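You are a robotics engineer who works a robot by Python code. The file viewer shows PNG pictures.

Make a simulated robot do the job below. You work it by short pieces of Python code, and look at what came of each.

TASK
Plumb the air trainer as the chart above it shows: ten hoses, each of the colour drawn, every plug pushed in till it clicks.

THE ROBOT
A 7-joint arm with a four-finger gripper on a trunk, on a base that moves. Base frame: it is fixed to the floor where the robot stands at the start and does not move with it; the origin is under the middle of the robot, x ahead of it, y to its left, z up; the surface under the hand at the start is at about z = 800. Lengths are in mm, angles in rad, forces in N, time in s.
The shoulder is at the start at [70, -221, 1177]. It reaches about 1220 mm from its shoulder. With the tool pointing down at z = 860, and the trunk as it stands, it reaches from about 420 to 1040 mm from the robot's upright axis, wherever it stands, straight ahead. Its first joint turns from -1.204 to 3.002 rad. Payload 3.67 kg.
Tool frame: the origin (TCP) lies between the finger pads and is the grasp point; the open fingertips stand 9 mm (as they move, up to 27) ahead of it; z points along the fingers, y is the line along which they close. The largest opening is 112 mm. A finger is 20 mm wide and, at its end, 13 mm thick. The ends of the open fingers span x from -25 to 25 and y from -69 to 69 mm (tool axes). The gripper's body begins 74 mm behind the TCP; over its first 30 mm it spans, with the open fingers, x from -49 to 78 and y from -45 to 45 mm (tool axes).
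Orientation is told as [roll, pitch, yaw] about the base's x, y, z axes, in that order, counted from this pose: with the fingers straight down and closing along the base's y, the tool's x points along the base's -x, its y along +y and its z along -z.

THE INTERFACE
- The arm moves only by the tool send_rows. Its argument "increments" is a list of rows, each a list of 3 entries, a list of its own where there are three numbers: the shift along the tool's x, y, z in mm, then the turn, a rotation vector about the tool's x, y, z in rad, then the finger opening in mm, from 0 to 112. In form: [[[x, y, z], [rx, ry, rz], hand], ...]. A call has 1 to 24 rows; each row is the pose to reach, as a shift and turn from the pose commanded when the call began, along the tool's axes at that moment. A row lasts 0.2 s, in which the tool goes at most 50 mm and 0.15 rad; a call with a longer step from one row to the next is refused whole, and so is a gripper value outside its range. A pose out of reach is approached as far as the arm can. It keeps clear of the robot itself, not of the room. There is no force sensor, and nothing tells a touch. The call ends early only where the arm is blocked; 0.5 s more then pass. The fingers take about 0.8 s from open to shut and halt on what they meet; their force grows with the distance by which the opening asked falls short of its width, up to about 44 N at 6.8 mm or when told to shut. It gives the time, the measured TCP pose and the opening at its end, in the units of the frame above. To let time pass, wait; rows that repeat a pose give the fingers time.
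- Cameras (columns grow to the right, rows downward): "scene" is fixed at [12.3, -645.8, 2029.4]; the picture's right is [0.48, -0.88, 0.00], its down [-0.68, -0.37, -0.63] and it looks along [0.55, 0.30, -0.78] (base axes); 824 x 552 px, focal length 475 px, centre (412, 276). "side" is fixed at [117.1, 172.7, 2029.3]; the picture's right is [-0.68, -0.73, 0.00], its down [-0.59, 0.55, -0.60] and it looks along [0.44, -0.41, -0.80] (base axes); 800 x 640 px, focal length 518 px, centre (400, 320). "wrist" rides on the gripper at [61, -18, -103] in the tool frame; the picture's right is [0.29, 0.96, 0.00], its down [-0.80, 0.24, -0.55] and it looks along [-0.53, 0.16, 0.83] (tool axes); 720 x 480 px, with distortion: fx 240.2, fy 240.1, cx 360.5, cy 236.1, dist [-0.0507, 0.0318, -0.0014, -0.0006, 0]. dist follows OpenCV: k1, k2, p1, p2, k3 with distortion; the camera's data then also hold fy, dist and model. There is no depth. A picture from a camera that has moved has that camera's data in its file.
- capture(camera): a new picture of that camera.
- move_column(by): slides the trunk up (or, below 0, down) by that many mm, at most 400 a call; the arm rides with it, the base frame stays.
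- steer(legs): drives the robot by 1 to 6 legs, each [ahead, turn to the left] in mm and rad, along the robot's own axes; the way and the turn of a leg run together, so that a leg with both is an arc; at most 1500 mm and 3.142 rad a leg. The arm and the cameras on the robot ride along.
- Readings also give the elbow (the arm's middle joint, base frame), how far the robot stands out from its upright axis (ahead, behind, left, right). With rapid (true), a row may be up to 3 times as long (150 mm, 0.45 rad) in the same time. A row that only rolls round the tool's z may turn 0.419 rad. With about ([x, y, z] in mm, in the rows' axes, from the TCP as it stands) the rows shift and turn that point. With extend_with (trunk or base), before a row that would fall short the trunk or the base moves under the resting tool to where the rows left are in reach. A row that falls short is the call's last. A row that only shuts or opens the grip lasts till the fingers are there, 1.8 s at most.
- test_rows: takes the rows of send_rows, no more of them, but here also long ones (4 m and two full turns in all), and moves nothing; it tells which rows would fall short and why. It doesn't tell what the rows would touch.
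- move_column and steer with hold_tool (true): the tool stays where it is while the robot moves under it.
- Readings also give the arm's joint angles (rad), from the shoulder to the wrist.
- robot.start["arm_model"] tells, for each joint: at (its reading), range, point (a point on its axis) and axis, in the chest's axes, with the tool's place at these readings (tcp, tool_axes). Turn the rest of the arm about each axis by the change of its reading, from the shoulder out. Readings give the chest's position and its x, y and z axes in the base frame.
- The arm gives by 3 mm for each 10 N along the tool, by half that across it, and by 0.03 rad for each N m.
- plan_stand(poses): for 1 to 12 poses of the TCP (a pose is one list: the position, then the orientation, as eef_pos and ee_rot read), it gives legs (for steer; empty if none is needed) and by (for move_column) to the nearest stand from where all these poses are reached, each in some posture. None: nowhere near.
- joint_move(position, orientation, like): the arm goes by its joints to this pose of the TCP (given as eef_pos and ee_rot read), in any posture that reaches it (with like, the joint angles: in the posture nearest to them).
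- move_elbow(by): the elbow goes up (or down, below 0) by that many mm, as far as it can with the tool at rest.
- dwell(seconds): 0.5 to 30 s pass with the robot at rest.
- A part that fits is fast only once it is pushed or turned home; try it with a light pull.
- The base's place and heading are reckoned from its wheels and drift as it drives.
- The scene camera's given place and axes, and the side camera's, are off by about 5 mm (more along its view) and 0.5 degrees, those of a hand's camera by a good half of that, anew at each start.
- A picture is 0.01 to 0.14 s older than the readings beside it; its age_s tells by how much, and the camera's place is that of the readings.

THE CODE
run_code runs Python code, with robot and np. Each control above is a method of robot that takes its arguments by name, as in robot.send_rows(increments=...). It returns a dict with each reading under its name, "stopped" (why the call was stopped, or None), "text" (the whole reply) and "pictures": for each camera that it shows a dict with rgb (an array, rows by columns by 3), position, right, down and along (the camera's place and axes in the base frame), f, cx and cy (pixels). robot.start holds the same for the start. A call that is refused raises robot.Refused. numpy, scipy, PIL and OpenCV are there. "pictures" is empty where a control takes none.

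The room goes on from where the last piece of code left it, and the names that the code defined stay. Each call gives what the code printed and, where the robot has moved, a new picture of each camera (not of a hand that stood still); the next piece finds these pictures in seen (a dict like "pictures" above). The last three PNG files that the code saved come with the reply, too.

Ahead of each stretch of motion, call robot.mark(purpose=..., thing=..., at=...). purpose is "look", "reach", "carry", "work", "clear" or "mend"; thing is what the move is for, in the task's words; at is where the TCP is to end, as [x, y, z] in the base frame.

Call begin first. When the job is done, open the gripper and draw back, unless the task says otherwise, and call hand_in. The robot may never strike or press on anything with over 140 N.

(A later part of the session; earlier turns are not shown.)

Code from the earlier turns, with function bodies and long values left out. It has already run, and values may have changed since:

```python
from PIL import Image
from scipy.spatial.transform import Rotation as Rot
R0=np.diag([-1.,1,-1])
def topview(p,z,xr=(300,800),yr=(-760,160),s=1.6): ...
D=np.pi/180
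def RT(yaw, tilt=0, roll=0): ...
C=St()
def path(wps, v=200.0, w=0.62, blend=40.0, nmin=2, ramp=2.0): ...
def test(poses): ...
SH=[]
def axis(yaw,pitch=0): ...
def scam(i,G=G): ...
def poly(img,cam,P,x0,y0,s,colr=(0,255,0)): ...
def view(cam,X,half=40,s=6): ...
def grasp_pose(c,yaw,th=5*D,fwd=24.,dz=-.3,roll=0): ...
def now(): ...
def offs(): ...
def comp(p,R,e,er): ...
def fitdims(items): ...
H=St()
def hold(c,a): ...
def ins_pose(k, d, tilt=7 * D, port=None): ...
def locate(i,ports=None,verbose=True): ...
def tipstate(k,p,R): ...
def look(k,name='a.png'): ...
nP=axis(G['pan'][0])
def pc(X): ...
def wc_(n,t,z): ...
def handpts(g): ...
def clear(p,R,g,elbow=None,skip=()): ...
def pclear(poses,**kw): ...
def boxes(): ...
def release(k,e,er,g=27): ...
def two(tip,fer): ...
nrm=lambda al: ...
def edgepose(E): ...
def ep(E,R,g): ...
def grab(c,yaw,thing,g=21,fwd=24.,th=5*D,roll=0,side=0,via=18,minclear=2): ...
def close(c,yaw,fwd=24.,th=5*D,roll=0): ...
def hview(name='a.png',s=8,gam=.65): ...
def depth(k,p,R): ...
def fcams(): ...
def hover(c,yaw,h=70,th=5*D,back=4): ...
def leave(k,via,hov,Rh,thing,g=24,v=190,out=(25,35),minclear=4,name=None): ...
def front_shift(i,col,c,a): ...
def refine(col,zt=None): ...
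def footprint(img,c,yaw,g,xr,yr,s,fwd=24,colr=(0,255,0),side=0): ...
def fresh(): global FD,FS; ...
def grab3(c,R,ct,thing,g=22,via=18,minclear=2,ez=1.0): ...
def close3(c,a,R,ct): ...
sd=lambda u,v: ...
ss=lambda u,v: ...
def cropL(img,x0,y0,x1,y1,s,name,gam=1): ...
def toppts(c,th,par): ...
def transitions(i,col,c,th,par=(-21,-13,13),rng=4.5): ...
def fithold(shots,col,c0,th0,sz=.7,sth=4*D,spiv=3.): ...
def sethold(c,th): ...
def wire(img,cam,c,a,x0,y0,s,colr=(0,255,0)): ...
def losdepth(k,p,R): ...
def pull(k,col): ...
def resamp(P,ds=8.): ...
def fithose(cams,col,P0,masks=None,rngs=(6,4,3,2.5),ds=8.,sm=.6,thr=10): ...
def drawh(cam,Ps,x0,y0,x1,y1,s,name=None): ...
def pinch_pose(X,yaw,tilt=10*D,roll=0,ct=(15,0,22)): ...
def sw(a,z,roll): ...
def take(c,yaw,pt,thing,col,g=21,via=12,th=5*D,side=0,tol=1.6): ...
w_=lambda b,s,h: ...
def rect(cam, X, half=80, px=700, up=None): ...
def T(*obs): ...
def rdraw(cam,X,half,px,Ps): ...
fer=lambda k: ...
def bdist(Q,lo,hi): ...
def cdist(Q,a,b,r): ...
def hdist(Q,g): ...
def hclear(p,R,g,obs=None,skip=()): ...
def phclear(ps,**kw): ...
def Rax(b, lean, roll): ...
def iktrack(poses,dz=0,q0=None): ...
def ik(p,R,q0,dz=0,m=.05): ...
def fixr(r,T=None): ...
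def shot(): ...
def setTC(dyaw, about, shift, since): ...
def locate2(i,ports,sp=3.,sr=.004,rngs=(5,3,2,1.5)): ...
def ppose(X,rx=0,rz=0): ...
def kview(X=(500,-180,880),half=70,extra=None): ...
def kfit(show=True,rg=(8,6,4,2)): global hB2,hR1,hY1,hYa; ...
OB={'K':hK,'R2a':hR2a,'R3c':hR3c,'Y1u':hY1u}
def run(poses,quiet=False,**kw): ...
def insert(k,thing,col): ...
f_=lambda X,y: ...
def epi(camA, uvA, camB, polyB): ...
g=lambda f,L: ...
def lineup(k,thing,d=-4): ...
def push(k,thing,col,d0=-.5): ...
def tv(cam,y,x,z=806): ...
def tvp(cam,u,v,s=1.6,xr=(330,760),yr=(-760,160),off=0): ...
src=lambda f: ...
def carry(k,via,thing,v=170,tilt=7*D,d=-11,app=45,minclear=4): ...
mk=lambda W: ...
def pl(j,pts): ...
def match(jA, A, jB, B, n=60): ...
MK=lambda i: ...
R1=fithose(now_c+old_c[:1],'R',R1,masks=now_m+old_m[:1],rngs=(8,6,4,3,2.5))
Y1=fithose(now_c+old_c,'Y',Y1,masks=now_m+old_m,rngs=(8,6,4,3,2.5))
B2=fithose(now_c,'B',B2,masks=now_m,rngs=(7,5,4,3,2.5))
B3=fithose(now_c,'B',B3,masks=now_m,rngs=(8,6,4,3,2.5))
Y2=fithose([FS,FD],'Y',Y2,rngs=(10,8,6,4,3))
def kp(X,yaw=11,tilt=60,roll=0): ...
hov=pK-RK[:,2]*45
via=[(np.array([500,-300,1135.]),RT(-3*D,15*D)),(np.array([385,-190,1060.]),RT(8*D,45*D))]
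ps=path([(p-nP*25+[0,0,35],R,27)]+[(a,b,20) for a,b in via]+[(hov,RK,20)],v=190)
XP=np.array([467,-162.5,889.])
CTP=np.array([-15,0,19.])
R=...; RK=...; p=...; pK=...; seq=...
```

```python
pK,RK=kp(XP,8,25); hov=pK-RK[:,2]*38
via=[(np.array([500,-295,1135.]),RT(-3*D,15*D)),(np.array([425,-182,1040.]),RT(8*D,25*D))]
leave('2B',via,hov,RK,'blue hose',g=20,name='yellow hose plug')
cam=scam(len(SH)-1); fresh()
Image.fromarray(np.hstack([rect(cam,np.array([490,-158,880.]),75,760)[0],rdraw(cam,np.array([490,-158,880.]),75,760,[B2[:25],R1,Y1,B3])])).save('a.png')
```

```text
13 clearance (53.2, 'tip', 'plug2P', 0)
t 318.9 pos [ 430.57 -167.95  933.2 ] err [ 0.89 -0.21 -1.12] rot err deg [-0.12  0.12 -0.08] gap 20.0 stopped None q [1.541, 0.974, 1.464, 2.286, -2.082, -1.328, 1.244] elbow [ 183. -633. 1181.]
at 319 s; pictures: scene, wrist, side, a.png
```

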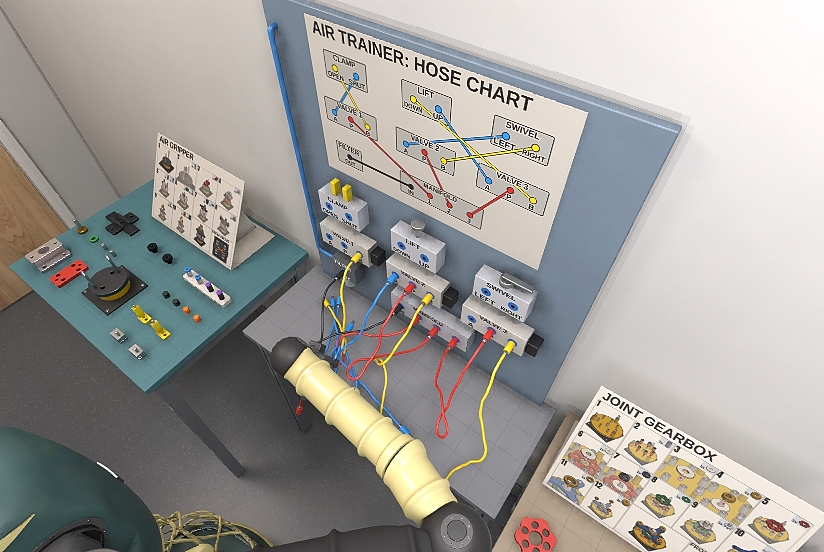

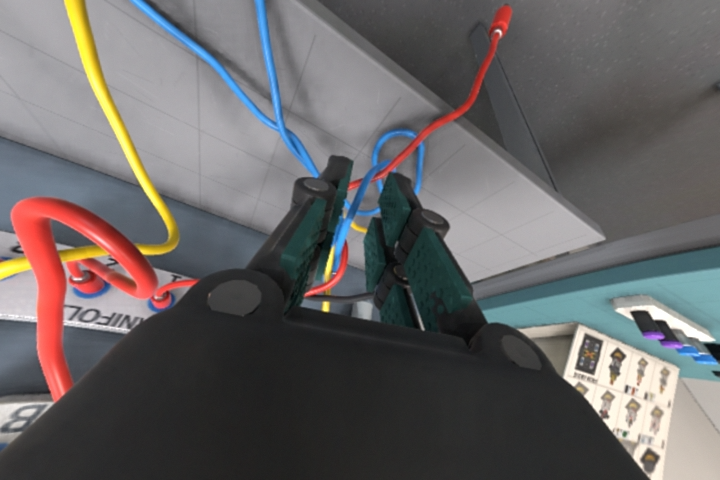

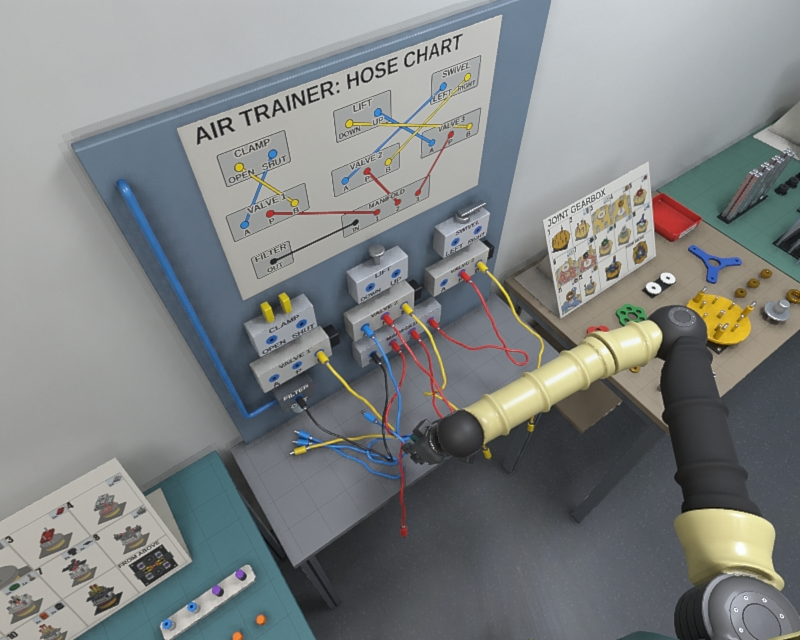

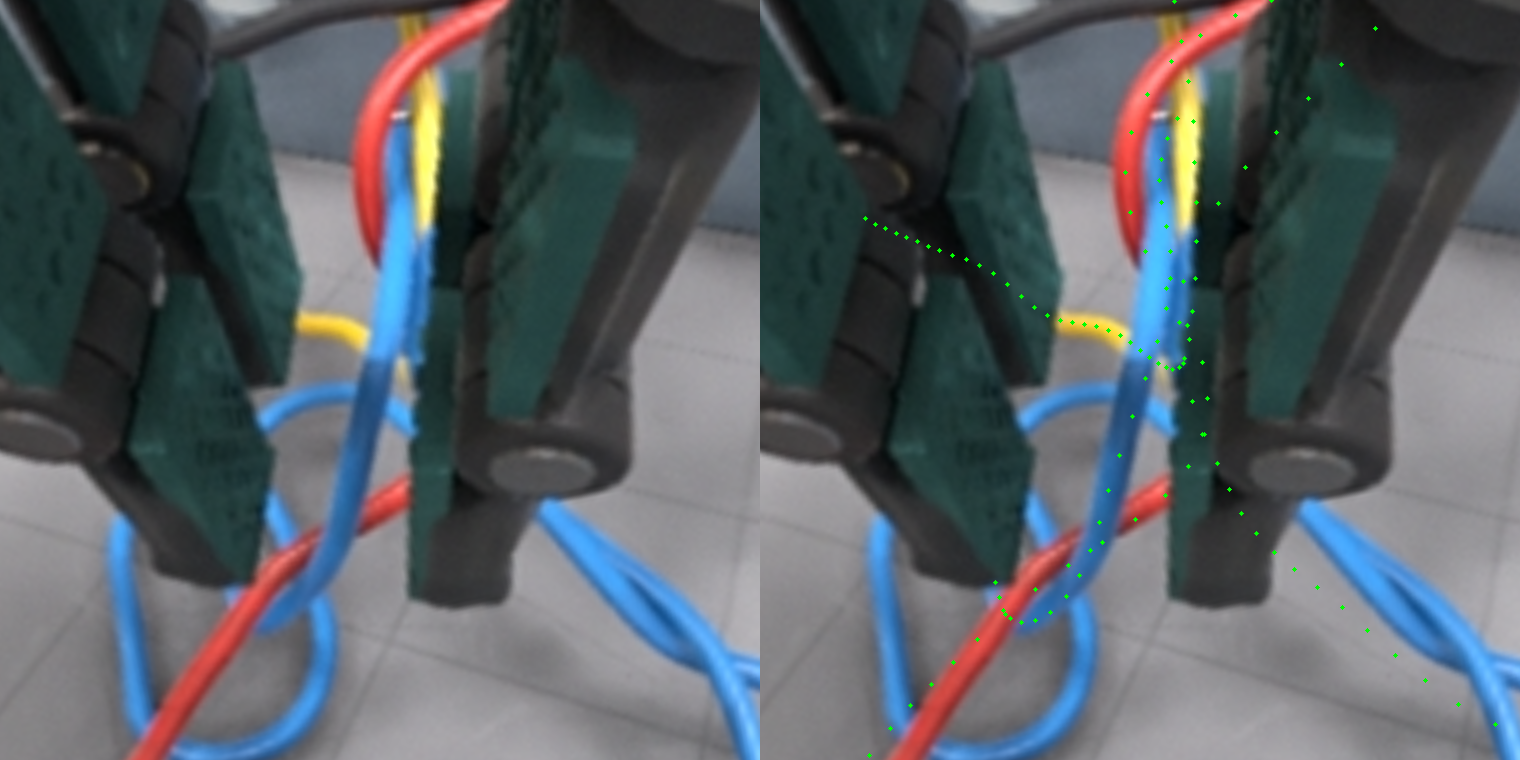

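```python
XP=np.array([467,-161.5,889.]); pK,RK=kp(XP,8,25); e,er=offs()
robot.mark(purpose='reach',thing='blue hose',at=pK.tolist())
run(path([(pK-e*.6,RK,16)],v=70),quiet=True); run([(C.p,RK,9),(C.p,RK,1)]); shot()
a=rect(scam(len(SH)-1),np.array([490,-158,890.]),75,760)[0]
robot.mark(purpose='work',thing='blue hose',at=kp([412,-166,887],8,25)[0].tolist())
assert 3.5<C.last['finger_gap']<8
run(path([(*kp([412,-166,887],8,25),1)],v=50)); shot(); fresh()
Image.fromarray(np.hstack([a,rect(scam(len(SH)-1),np.array([480,-160,895.]),75,760)[0]])).save('a.png')
Image.fromarray(np.hstack([rect(cm,np.array([490,-158,880.]),120,760)[0] for cm in(FD,FS)])).save('b.png')
```

```text
t 321.2 pos [ 445.96 -164.59  898.4 ] err [ 1.37  0.2  -2.04] rot err deg [0.08 0.2  0.07] gap 5.4 stopped None q [1.51, 0.951, 1.426, 2.241, -2.135, -1.283, 1.246] elbow [ 191. -623. 1167.]
t 323.0 pos [ 390.77 -168.31  895.7 ] err [ 0.18  0.7  -2.18] rot err deg [ 0.09  0.09 -0.04] gap 5.4 stopped None q [1.491, 0.998, 1.412, 2.361, -2.187, -1.316, 1.319] elbow [ 172. -641. 1167.]
at 323 s; pictures: scene, wrist, side, a.png, b.png
```

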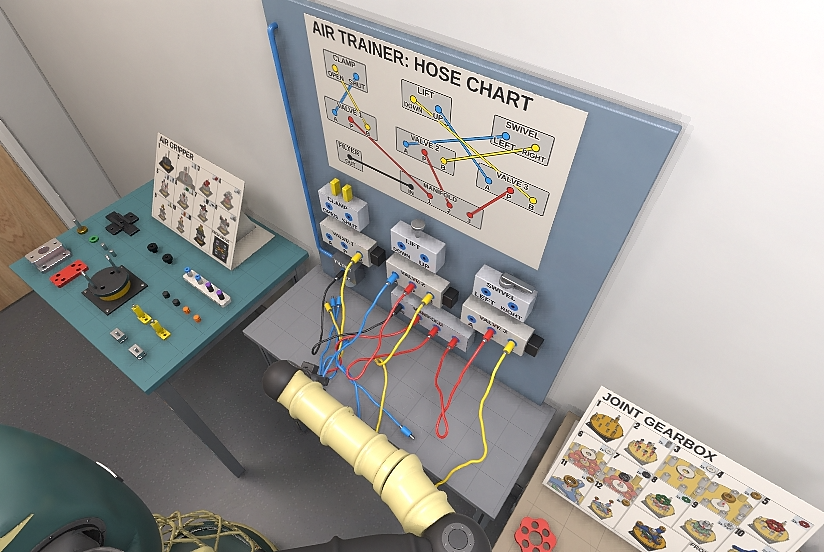

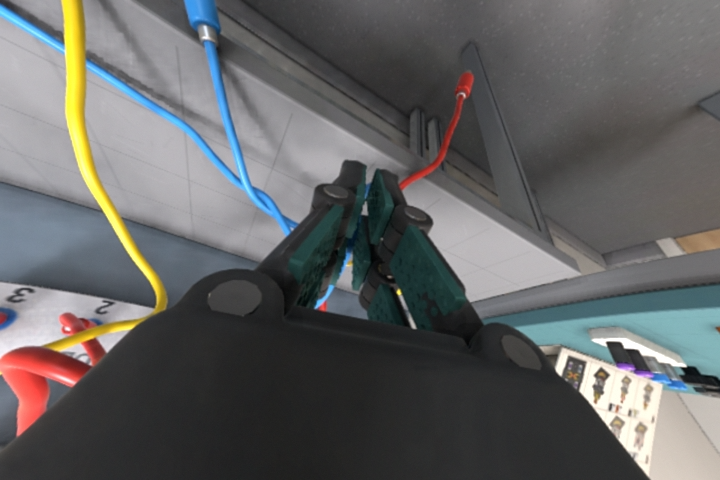

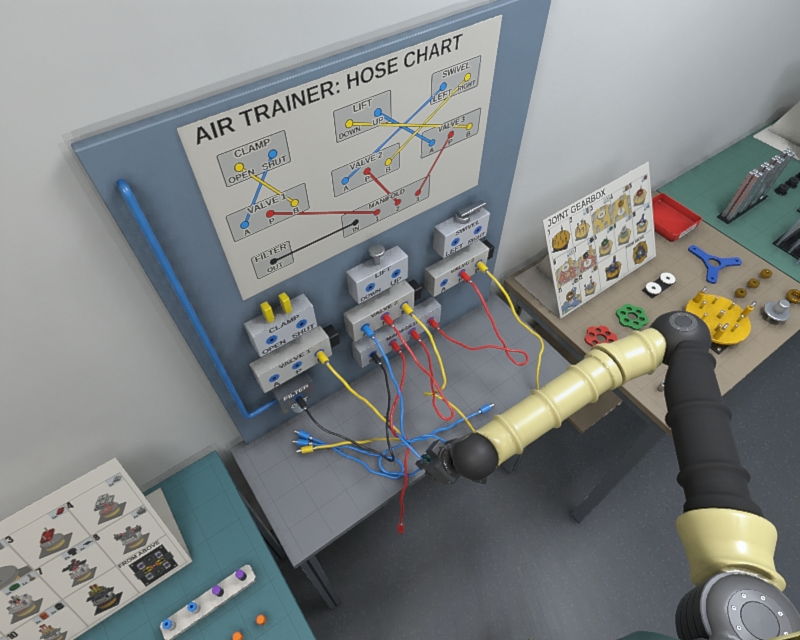

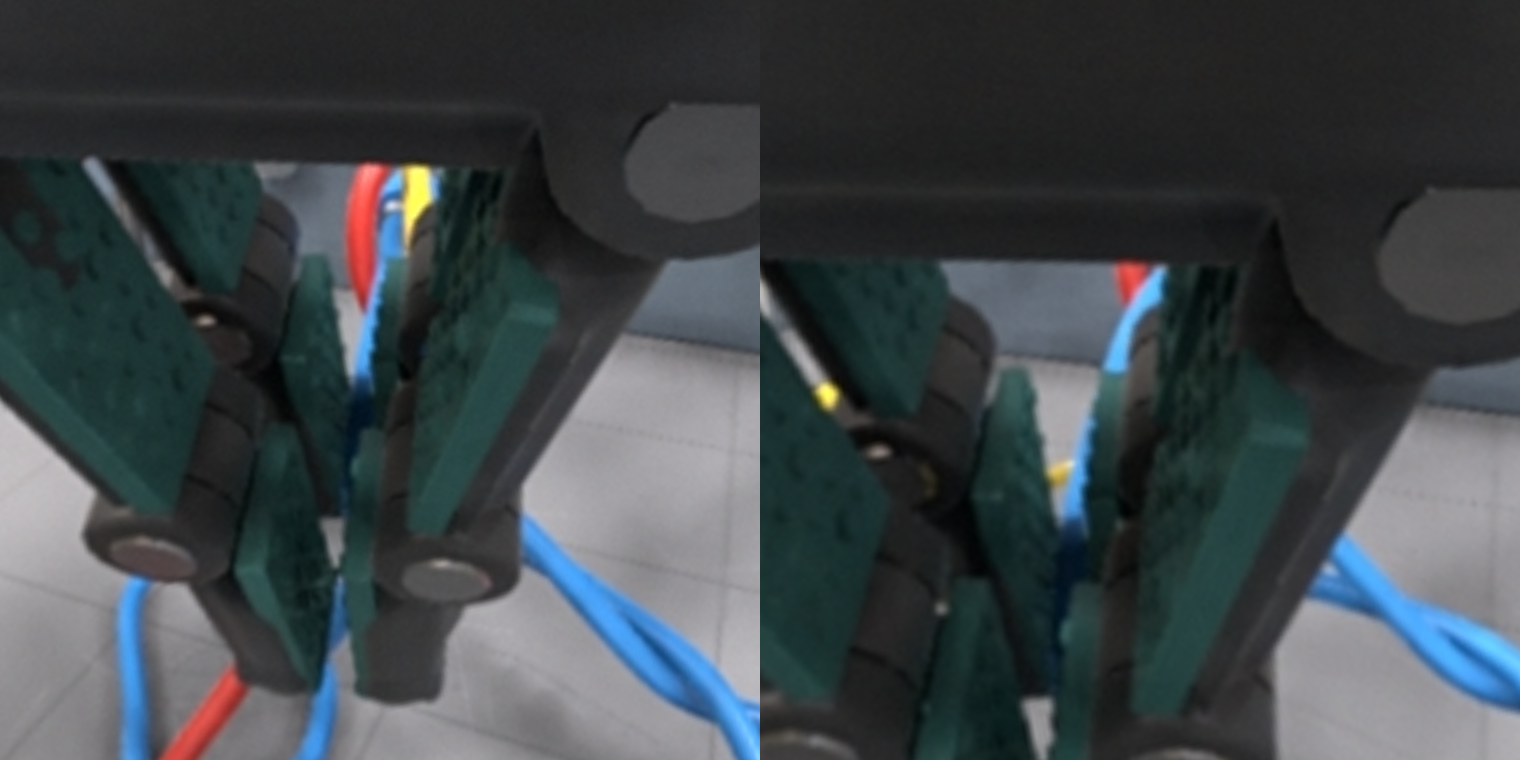

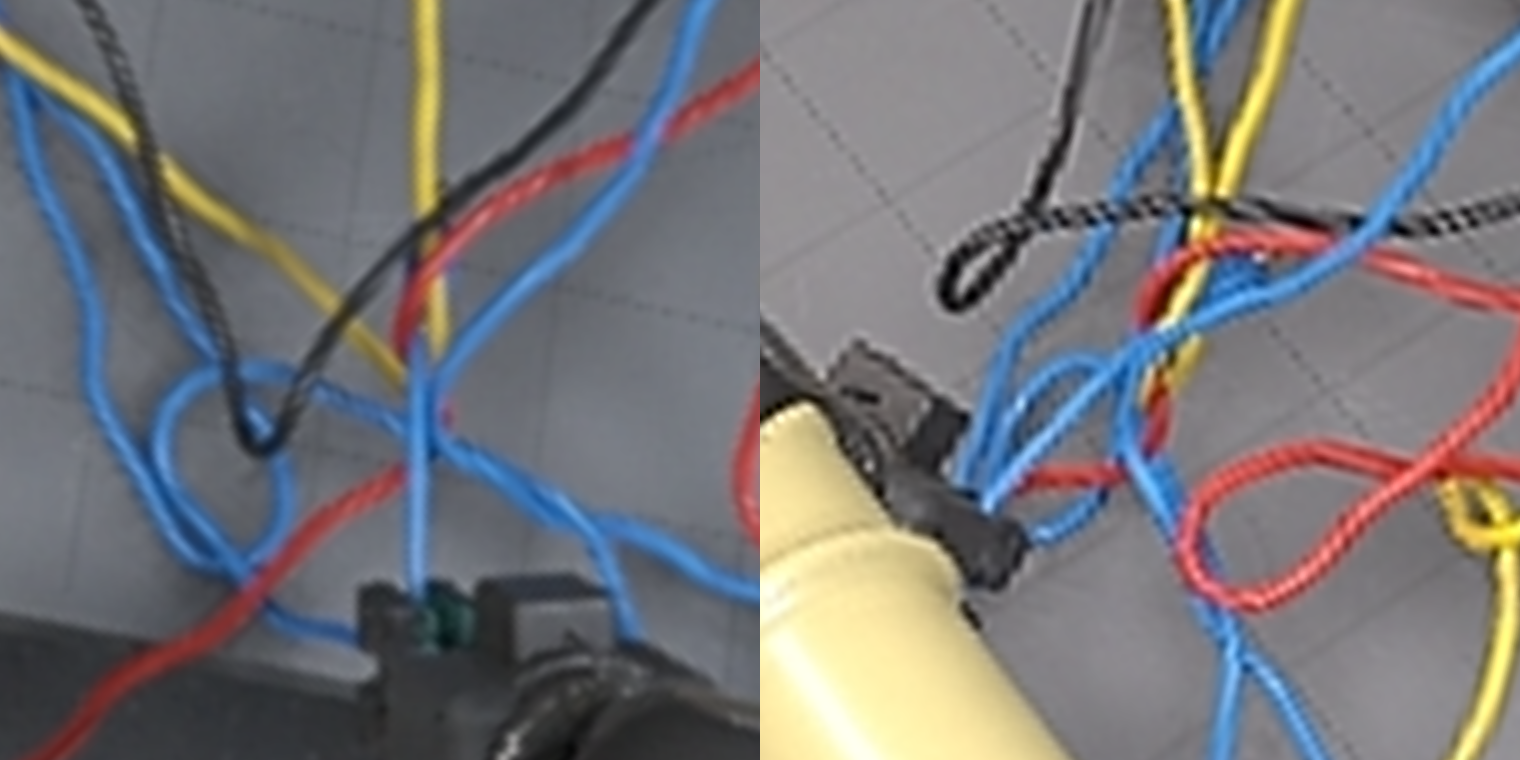

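```python
Pk=np.array([497,-160,902.])
def sw(a,r,z): return np.array([Pk[0]-r*np.cos(a*D),Pk[1]+r*np.sin(a*D),z])
ps=path([(*kp(sw(25,92,880),-5,25),1),(*kp(sw(55,102,872),-22,25),1)],v=60); print(phclear(ps,obs={k:OB[k] for k in('K','R2')}))
robot.mark(purpose='work',thing='blue hose',at=ps[-1][0].tolist())
run(ps); shot(); fresh()
def kv(X=(490,-150,895),h=70):
    X=np.array(X,float); Image.fromarray(np.hstack([rect(scam(len(SH)-1),X,h,620)[0]]+[rect(cm,X,h*1.4,620)[0] for cm in(FD,FS)])).save('a.png')
kv()
```

```text
(27.7, 'knuckle', 'K', 8)
t 325.7 pos [419.08 -69.2  882.5 ] err [ 0.63 -0.85 -0.38] rot err deg [-0.1   0.31  0.19] gap 5.4 stopped None q [1.433, 0.656, 1.471, 2.201, -2.171, -1.648, 1.937] elbow [ 294. -512. 1131.]
at 326 s; pictures: scene, wrist, side, a.png
```

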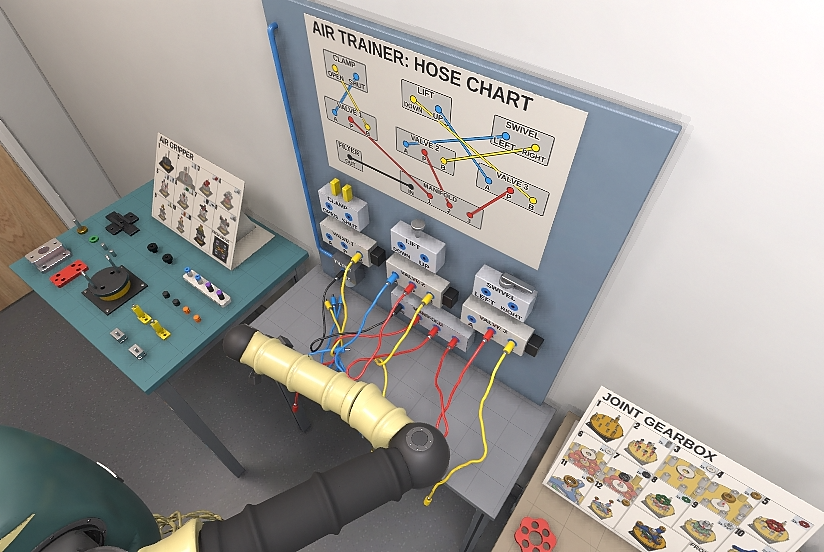

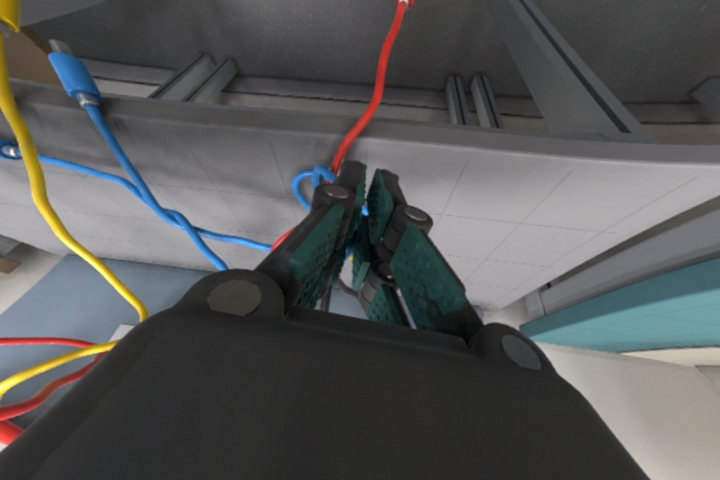

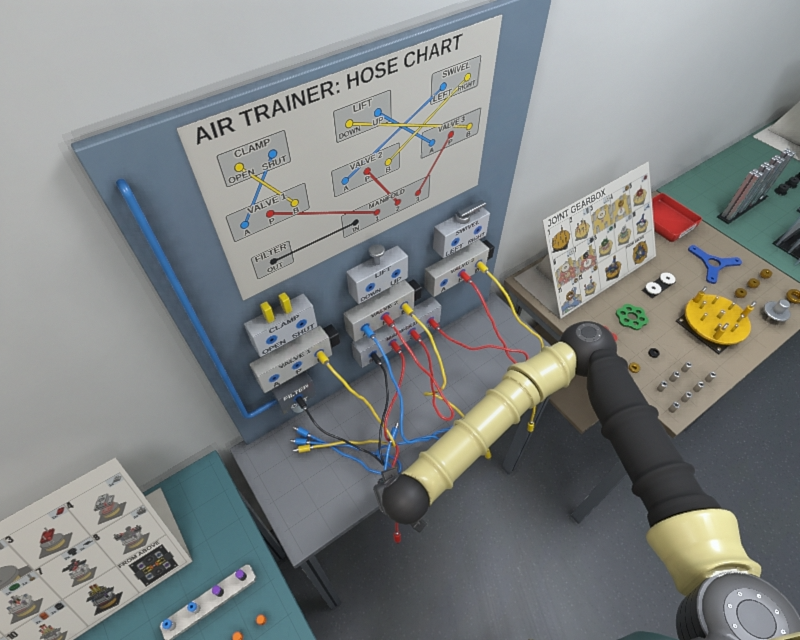

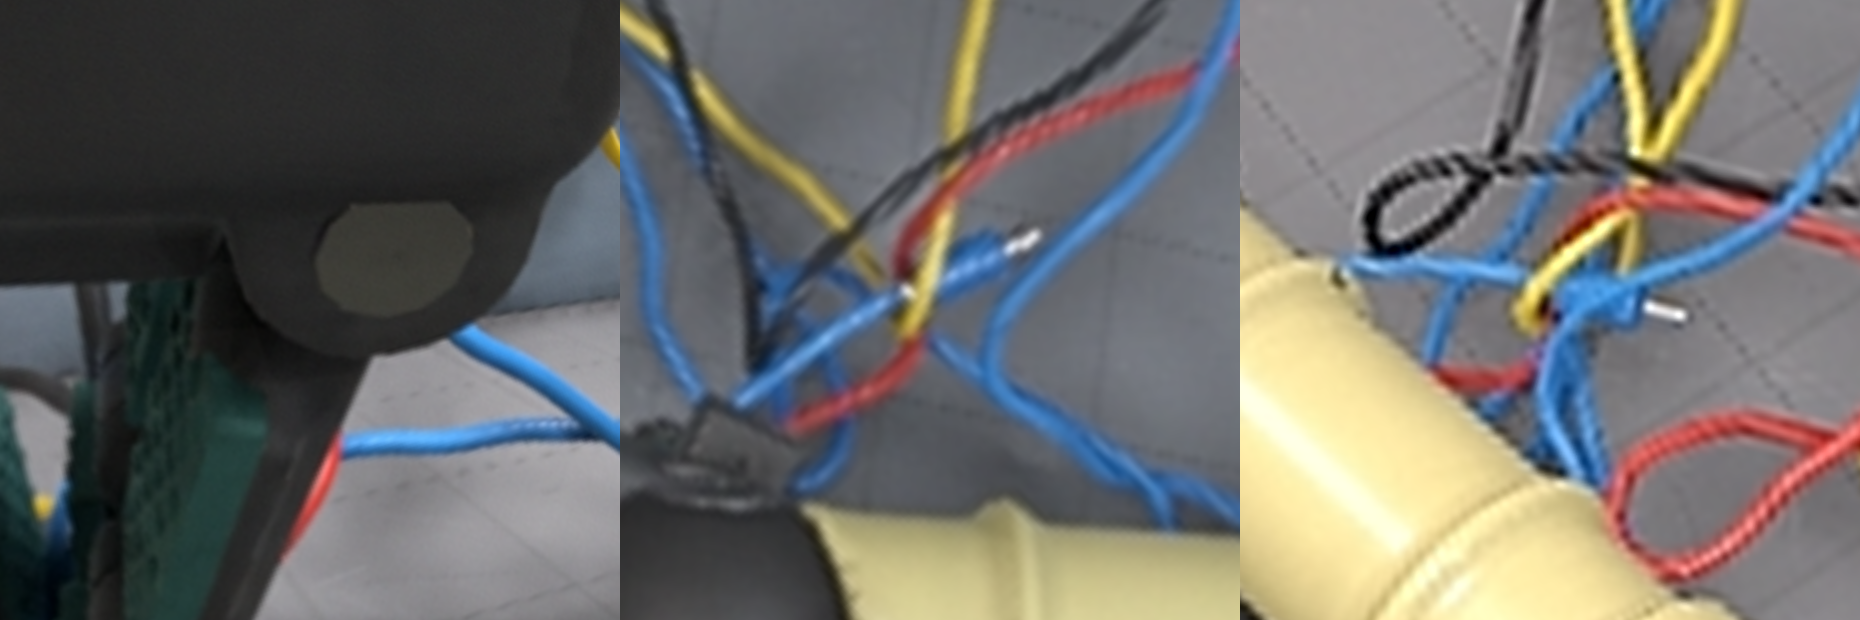

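```python
ps=path([(*kp(sw(62,134,866),-28,25),1)],v=40); print(phclear(ps,obs={k:OB[k] for k in('K','R2')}))
run(ps); shot(); fresh(); kv((480,-130,895))
```

```text
(29.5, 'knuckle', 'K', 0)
t 330.1 pos [414.64 -33.52 875.8 ] err [-0.36 -1.99 -1.08] rot err deg [-0.08  0.07  0.22] gap 5.4 stopped None q [1.419, 0.557, 1.477, 2.157, -2.15, -1.719, 2.084] elbow [ 317. -466. 1120.]
at 330 s; pictures: scene, wrist, side, a.png
```

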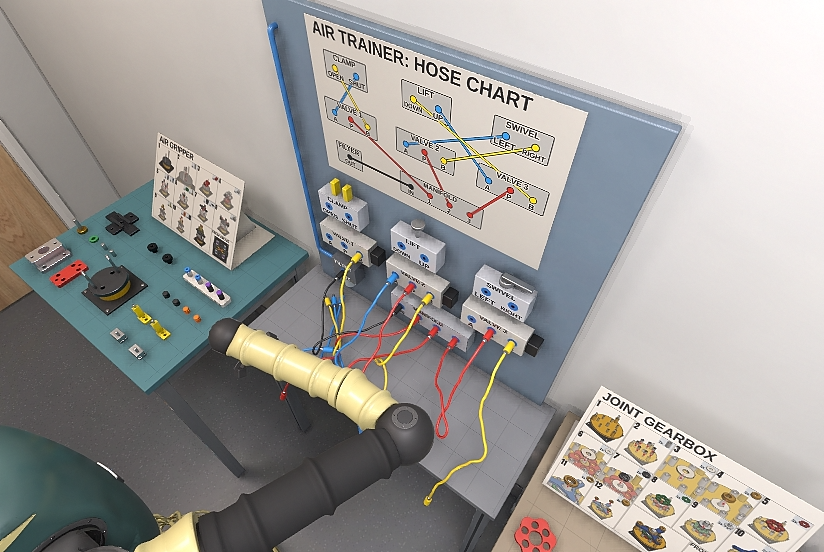

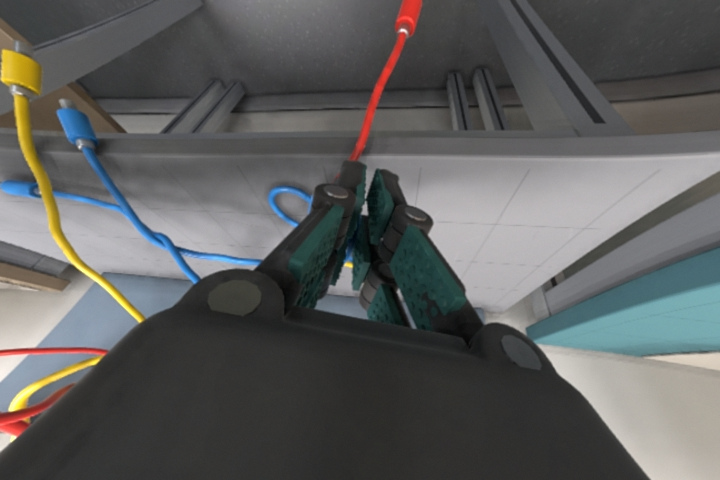

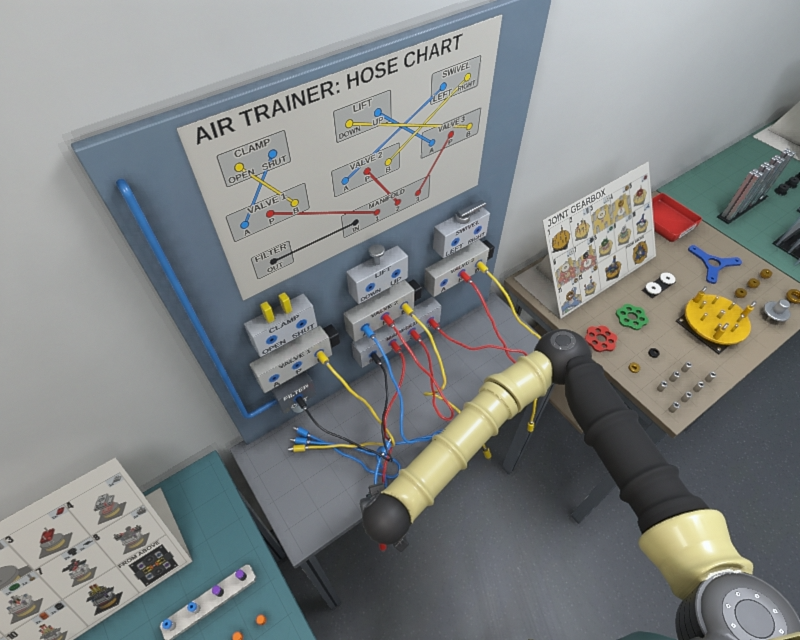

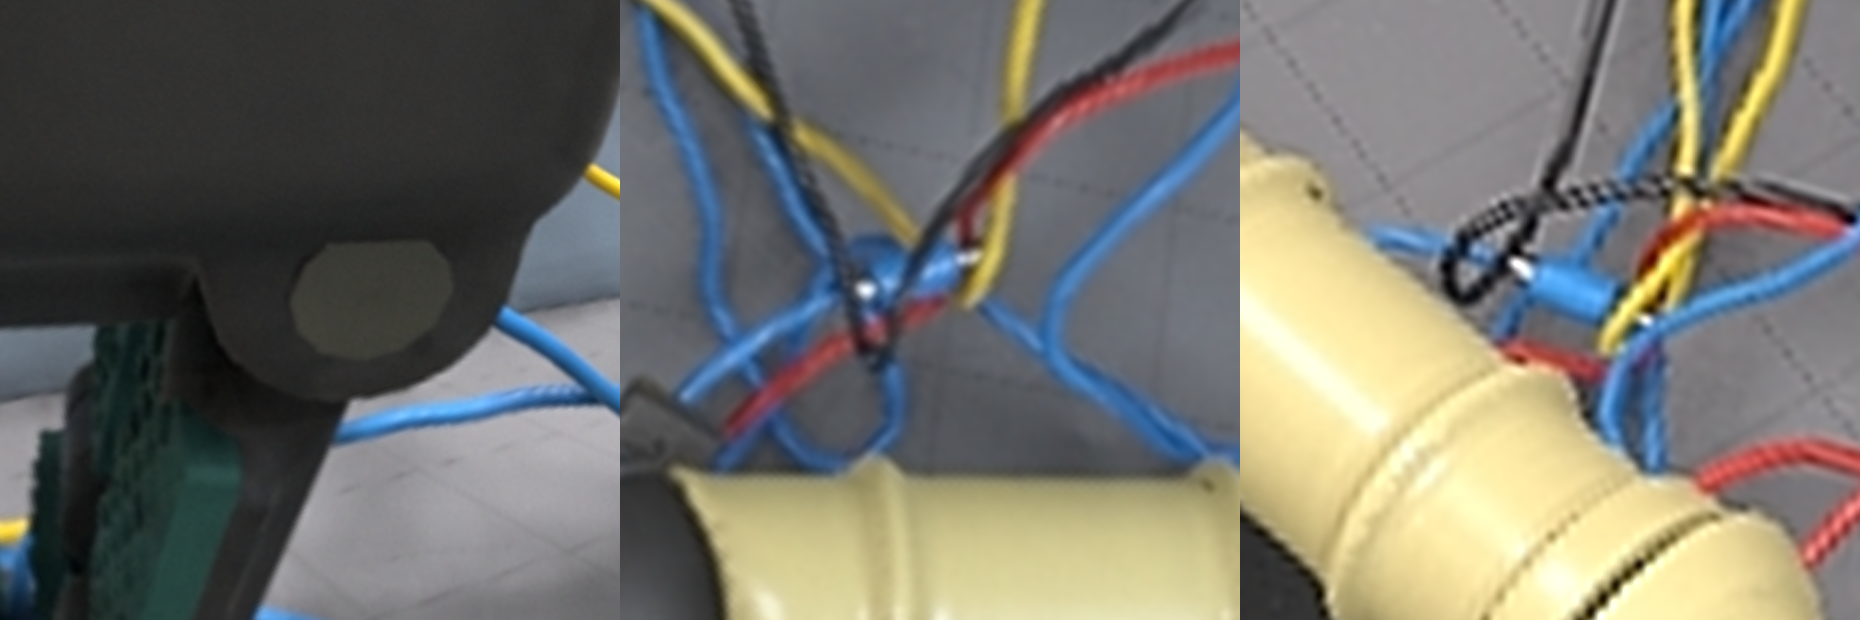

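```python
ps=path([(*kp([405,15,865],-30,22),1),(*kp([345,105,875],-30,18),1)],v=90); print(phclear(ps,obs={k:OB[k] for k in('K','R2')})); test(ps+[(*kp([280,190,885],-30,15),1)])
robot.mark(purpose='work',thing='blue hose',at=ps[-1][0].tolist())
run(ps); shot(); fresh()
def lv(xr=(250,760),yr=(-460,260),s=2.0): Image.fromarray(np.vstack([topview(FS,806,xr,yr,s),topview(FD,806,xr,yr,s)])).save('b.png')
lv()
```

```text
(63.4, 'knuckle', 'K', 0)
every row is in reach
t 333.4 pos [327.43 116.44 887.3 ] err [-0.13  1.37 -1.13] rot err deg [ 0.03  0.06 -0.02] gap 5.4 stopped None q [1.518, 0.246, 1.407, 2.108, -1.918, -1.676, 2.396] elbow [ 373. -317. 1163.]
at 334 s; pictures: scene, wrist, side
```

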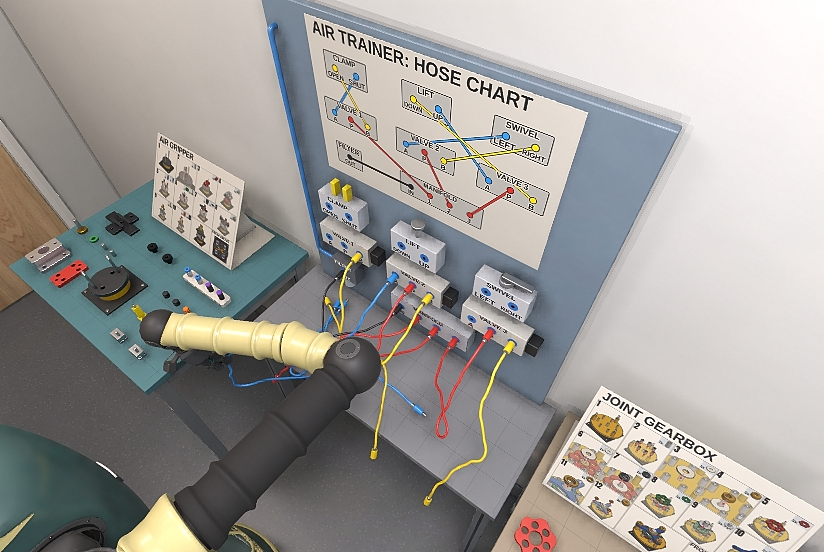

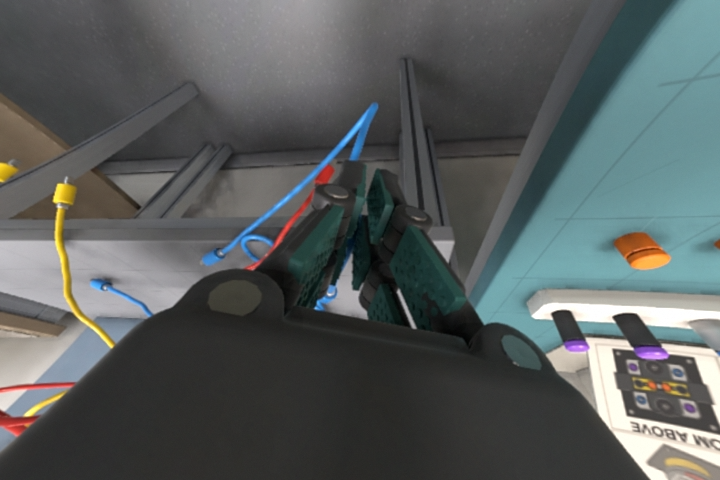

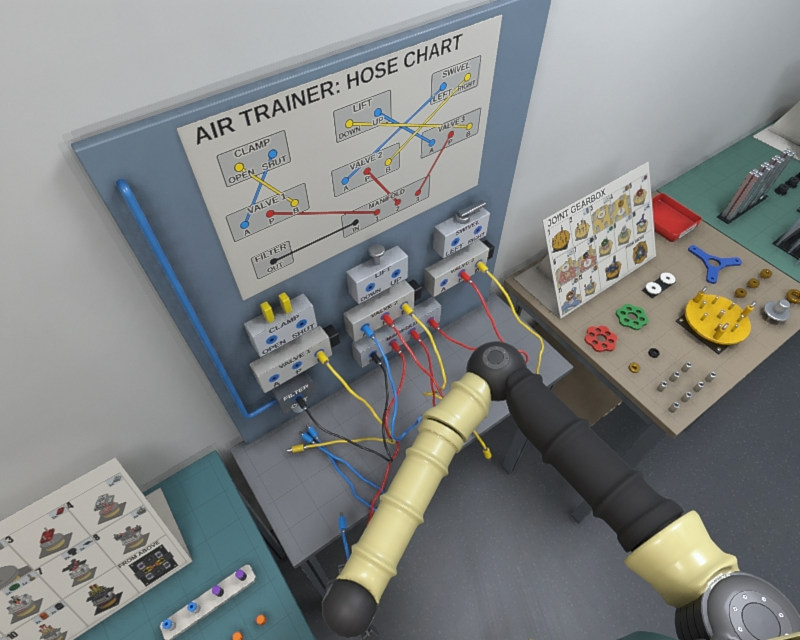

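```python
fresh()
import inspect
lv()
print(now())
```

```text
(array([326.74, 115.7 , 887.56]), array([[-0.82,  0.5 ,  0.27],
       [ 0.47,  0.87, -0.15],
       [-0.31, -0.  , -0.95]]))
at 335 s; pictures: none, as the robot has not moved
```

View b.png

```text
The path b.png is not an absolute path, it should start with `/`. Maybe you meant /b.png?
```

```python
import os
print(os.getcwd())
lv()
Image.fromarray(FS['rgb']).resize((1648,1104),Image.LANCZOS).save('a.png')
Image.fromarray(FD['rgb']).resize((1600,1280),Image.LANCZOS).save('c.png')
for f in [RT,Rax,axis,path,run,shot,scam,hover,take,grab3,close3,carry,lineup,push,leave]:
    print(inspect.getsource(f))
```

```text
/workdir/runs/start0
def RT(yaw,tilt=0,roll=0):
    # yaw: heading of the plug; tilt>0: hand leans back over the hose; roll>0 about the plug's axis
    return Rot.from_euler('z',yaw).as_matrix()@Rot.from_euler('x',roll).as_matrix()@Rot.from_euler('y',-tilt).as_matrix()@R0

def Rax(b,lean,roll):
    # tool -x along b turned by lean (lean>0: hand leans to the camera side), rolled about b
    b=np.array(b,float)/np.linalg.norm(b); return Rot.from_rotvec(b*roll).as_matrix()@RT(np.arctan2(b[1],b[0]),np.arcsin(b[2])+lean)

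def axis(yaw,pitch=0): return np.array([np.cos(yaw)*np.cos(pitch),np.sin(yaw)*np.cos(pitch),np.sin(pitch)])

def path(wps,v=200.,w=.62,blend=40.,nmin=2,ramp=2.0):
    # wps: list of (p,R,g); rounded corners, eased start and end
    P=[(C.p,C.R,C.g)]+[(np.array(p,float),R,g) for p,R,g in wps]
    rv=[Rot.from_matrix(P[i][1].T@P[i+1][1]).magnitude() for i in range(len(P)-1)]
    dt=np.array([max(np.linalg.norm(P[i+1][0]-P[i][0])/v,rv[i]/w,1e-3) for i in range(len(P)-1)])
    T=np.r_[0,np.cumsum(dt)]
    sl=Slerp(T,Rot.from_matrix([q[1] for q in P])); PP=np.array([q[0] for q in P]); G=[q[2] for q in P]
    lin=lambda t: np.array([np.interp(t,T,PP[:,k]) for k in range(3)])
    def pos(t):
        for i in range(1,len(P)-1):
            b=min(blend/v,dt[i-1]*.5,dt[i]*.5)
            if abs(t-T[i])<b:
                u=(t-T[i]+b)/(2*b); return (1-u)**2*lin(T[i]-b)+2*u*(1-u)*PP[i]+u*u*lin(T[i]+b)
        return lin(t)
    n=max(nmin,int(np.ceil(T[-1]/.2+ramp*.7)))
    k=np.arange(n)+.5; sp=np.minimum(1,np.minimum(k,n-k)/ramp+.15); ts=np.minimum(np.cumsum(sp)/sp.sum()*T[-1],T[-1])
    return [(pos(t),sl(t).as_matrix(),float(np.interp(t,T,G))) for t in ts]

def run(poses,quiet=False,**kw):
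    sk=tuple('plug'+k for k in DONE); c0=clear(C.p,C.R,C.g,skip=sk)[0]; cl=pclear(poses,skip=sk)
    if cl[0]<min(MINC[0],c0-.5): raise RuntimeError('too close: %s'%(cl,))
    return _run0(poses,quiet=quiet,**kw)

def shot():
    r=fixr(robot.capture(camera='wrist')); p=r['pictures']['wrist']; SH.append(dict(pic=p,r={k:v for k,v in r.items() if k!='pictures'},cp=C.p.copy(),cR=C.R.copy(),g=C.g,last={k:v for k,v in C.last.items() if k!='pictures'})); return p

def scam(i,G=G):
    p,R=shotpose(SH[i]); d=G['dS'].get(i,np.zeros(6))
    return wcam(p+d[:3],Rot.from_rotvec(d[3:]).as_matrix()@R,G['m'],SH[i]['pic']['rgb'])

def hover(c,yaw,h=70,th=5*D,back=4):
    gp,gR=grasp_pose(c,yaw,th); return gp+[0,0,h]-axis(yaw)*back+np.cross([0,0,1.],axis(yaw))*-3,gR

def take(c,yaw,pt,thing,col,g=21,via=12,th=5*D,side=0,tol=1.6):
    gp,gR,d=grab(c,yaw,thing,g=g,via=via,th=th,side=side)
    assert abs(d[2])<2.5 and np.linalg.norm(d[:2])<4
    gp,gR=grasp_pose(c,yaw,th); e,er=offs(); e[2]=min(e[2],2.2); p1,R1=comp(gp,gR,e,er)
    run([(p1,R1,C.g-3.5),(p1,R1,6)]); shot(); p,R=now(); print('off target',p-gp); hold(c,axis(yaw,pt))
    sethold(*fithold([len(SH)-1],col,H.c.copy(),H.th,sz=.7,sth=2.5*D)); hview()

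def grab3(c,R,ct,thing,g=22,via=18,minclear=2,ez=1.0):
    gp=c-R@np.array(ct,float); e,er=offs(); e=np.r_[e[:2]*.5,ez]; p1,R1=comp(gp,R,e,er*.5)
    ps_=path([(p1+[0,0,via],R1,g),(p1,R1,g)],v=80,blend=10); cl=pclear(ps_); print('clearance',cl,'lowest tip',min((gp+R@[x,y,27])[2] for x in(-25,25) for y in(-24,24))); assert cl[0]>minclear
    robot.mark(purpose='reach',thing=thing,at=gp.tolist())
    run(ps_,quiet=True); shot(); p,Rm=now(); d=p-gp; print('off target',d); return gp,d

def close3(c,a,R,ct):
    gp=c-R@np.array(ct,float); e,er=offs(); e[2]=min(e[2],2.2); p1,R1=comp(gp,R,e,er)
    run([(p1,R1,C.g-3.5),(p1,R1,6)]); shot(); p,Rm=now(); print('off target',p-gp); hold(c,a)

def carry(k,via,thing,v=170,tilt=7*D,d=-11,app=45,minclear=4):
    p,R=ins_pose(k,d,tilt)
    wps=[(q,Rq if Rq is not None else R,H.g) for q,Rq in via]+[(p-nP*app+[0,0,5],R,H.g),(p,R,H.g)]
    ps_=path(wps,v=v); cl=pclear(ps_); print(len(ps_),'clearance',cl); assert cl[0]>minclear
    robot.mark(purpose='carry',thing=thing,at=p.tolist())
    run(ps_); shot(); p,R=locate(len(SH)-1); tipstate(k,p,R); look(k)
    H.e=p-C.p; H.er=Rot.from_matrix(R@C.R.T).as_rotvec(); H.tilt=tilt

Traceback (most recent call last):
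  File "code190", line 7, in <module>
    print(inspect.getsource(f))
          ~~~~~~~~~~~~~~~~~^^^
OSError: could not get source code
at 335 s; pictures: a.png, c.png
```

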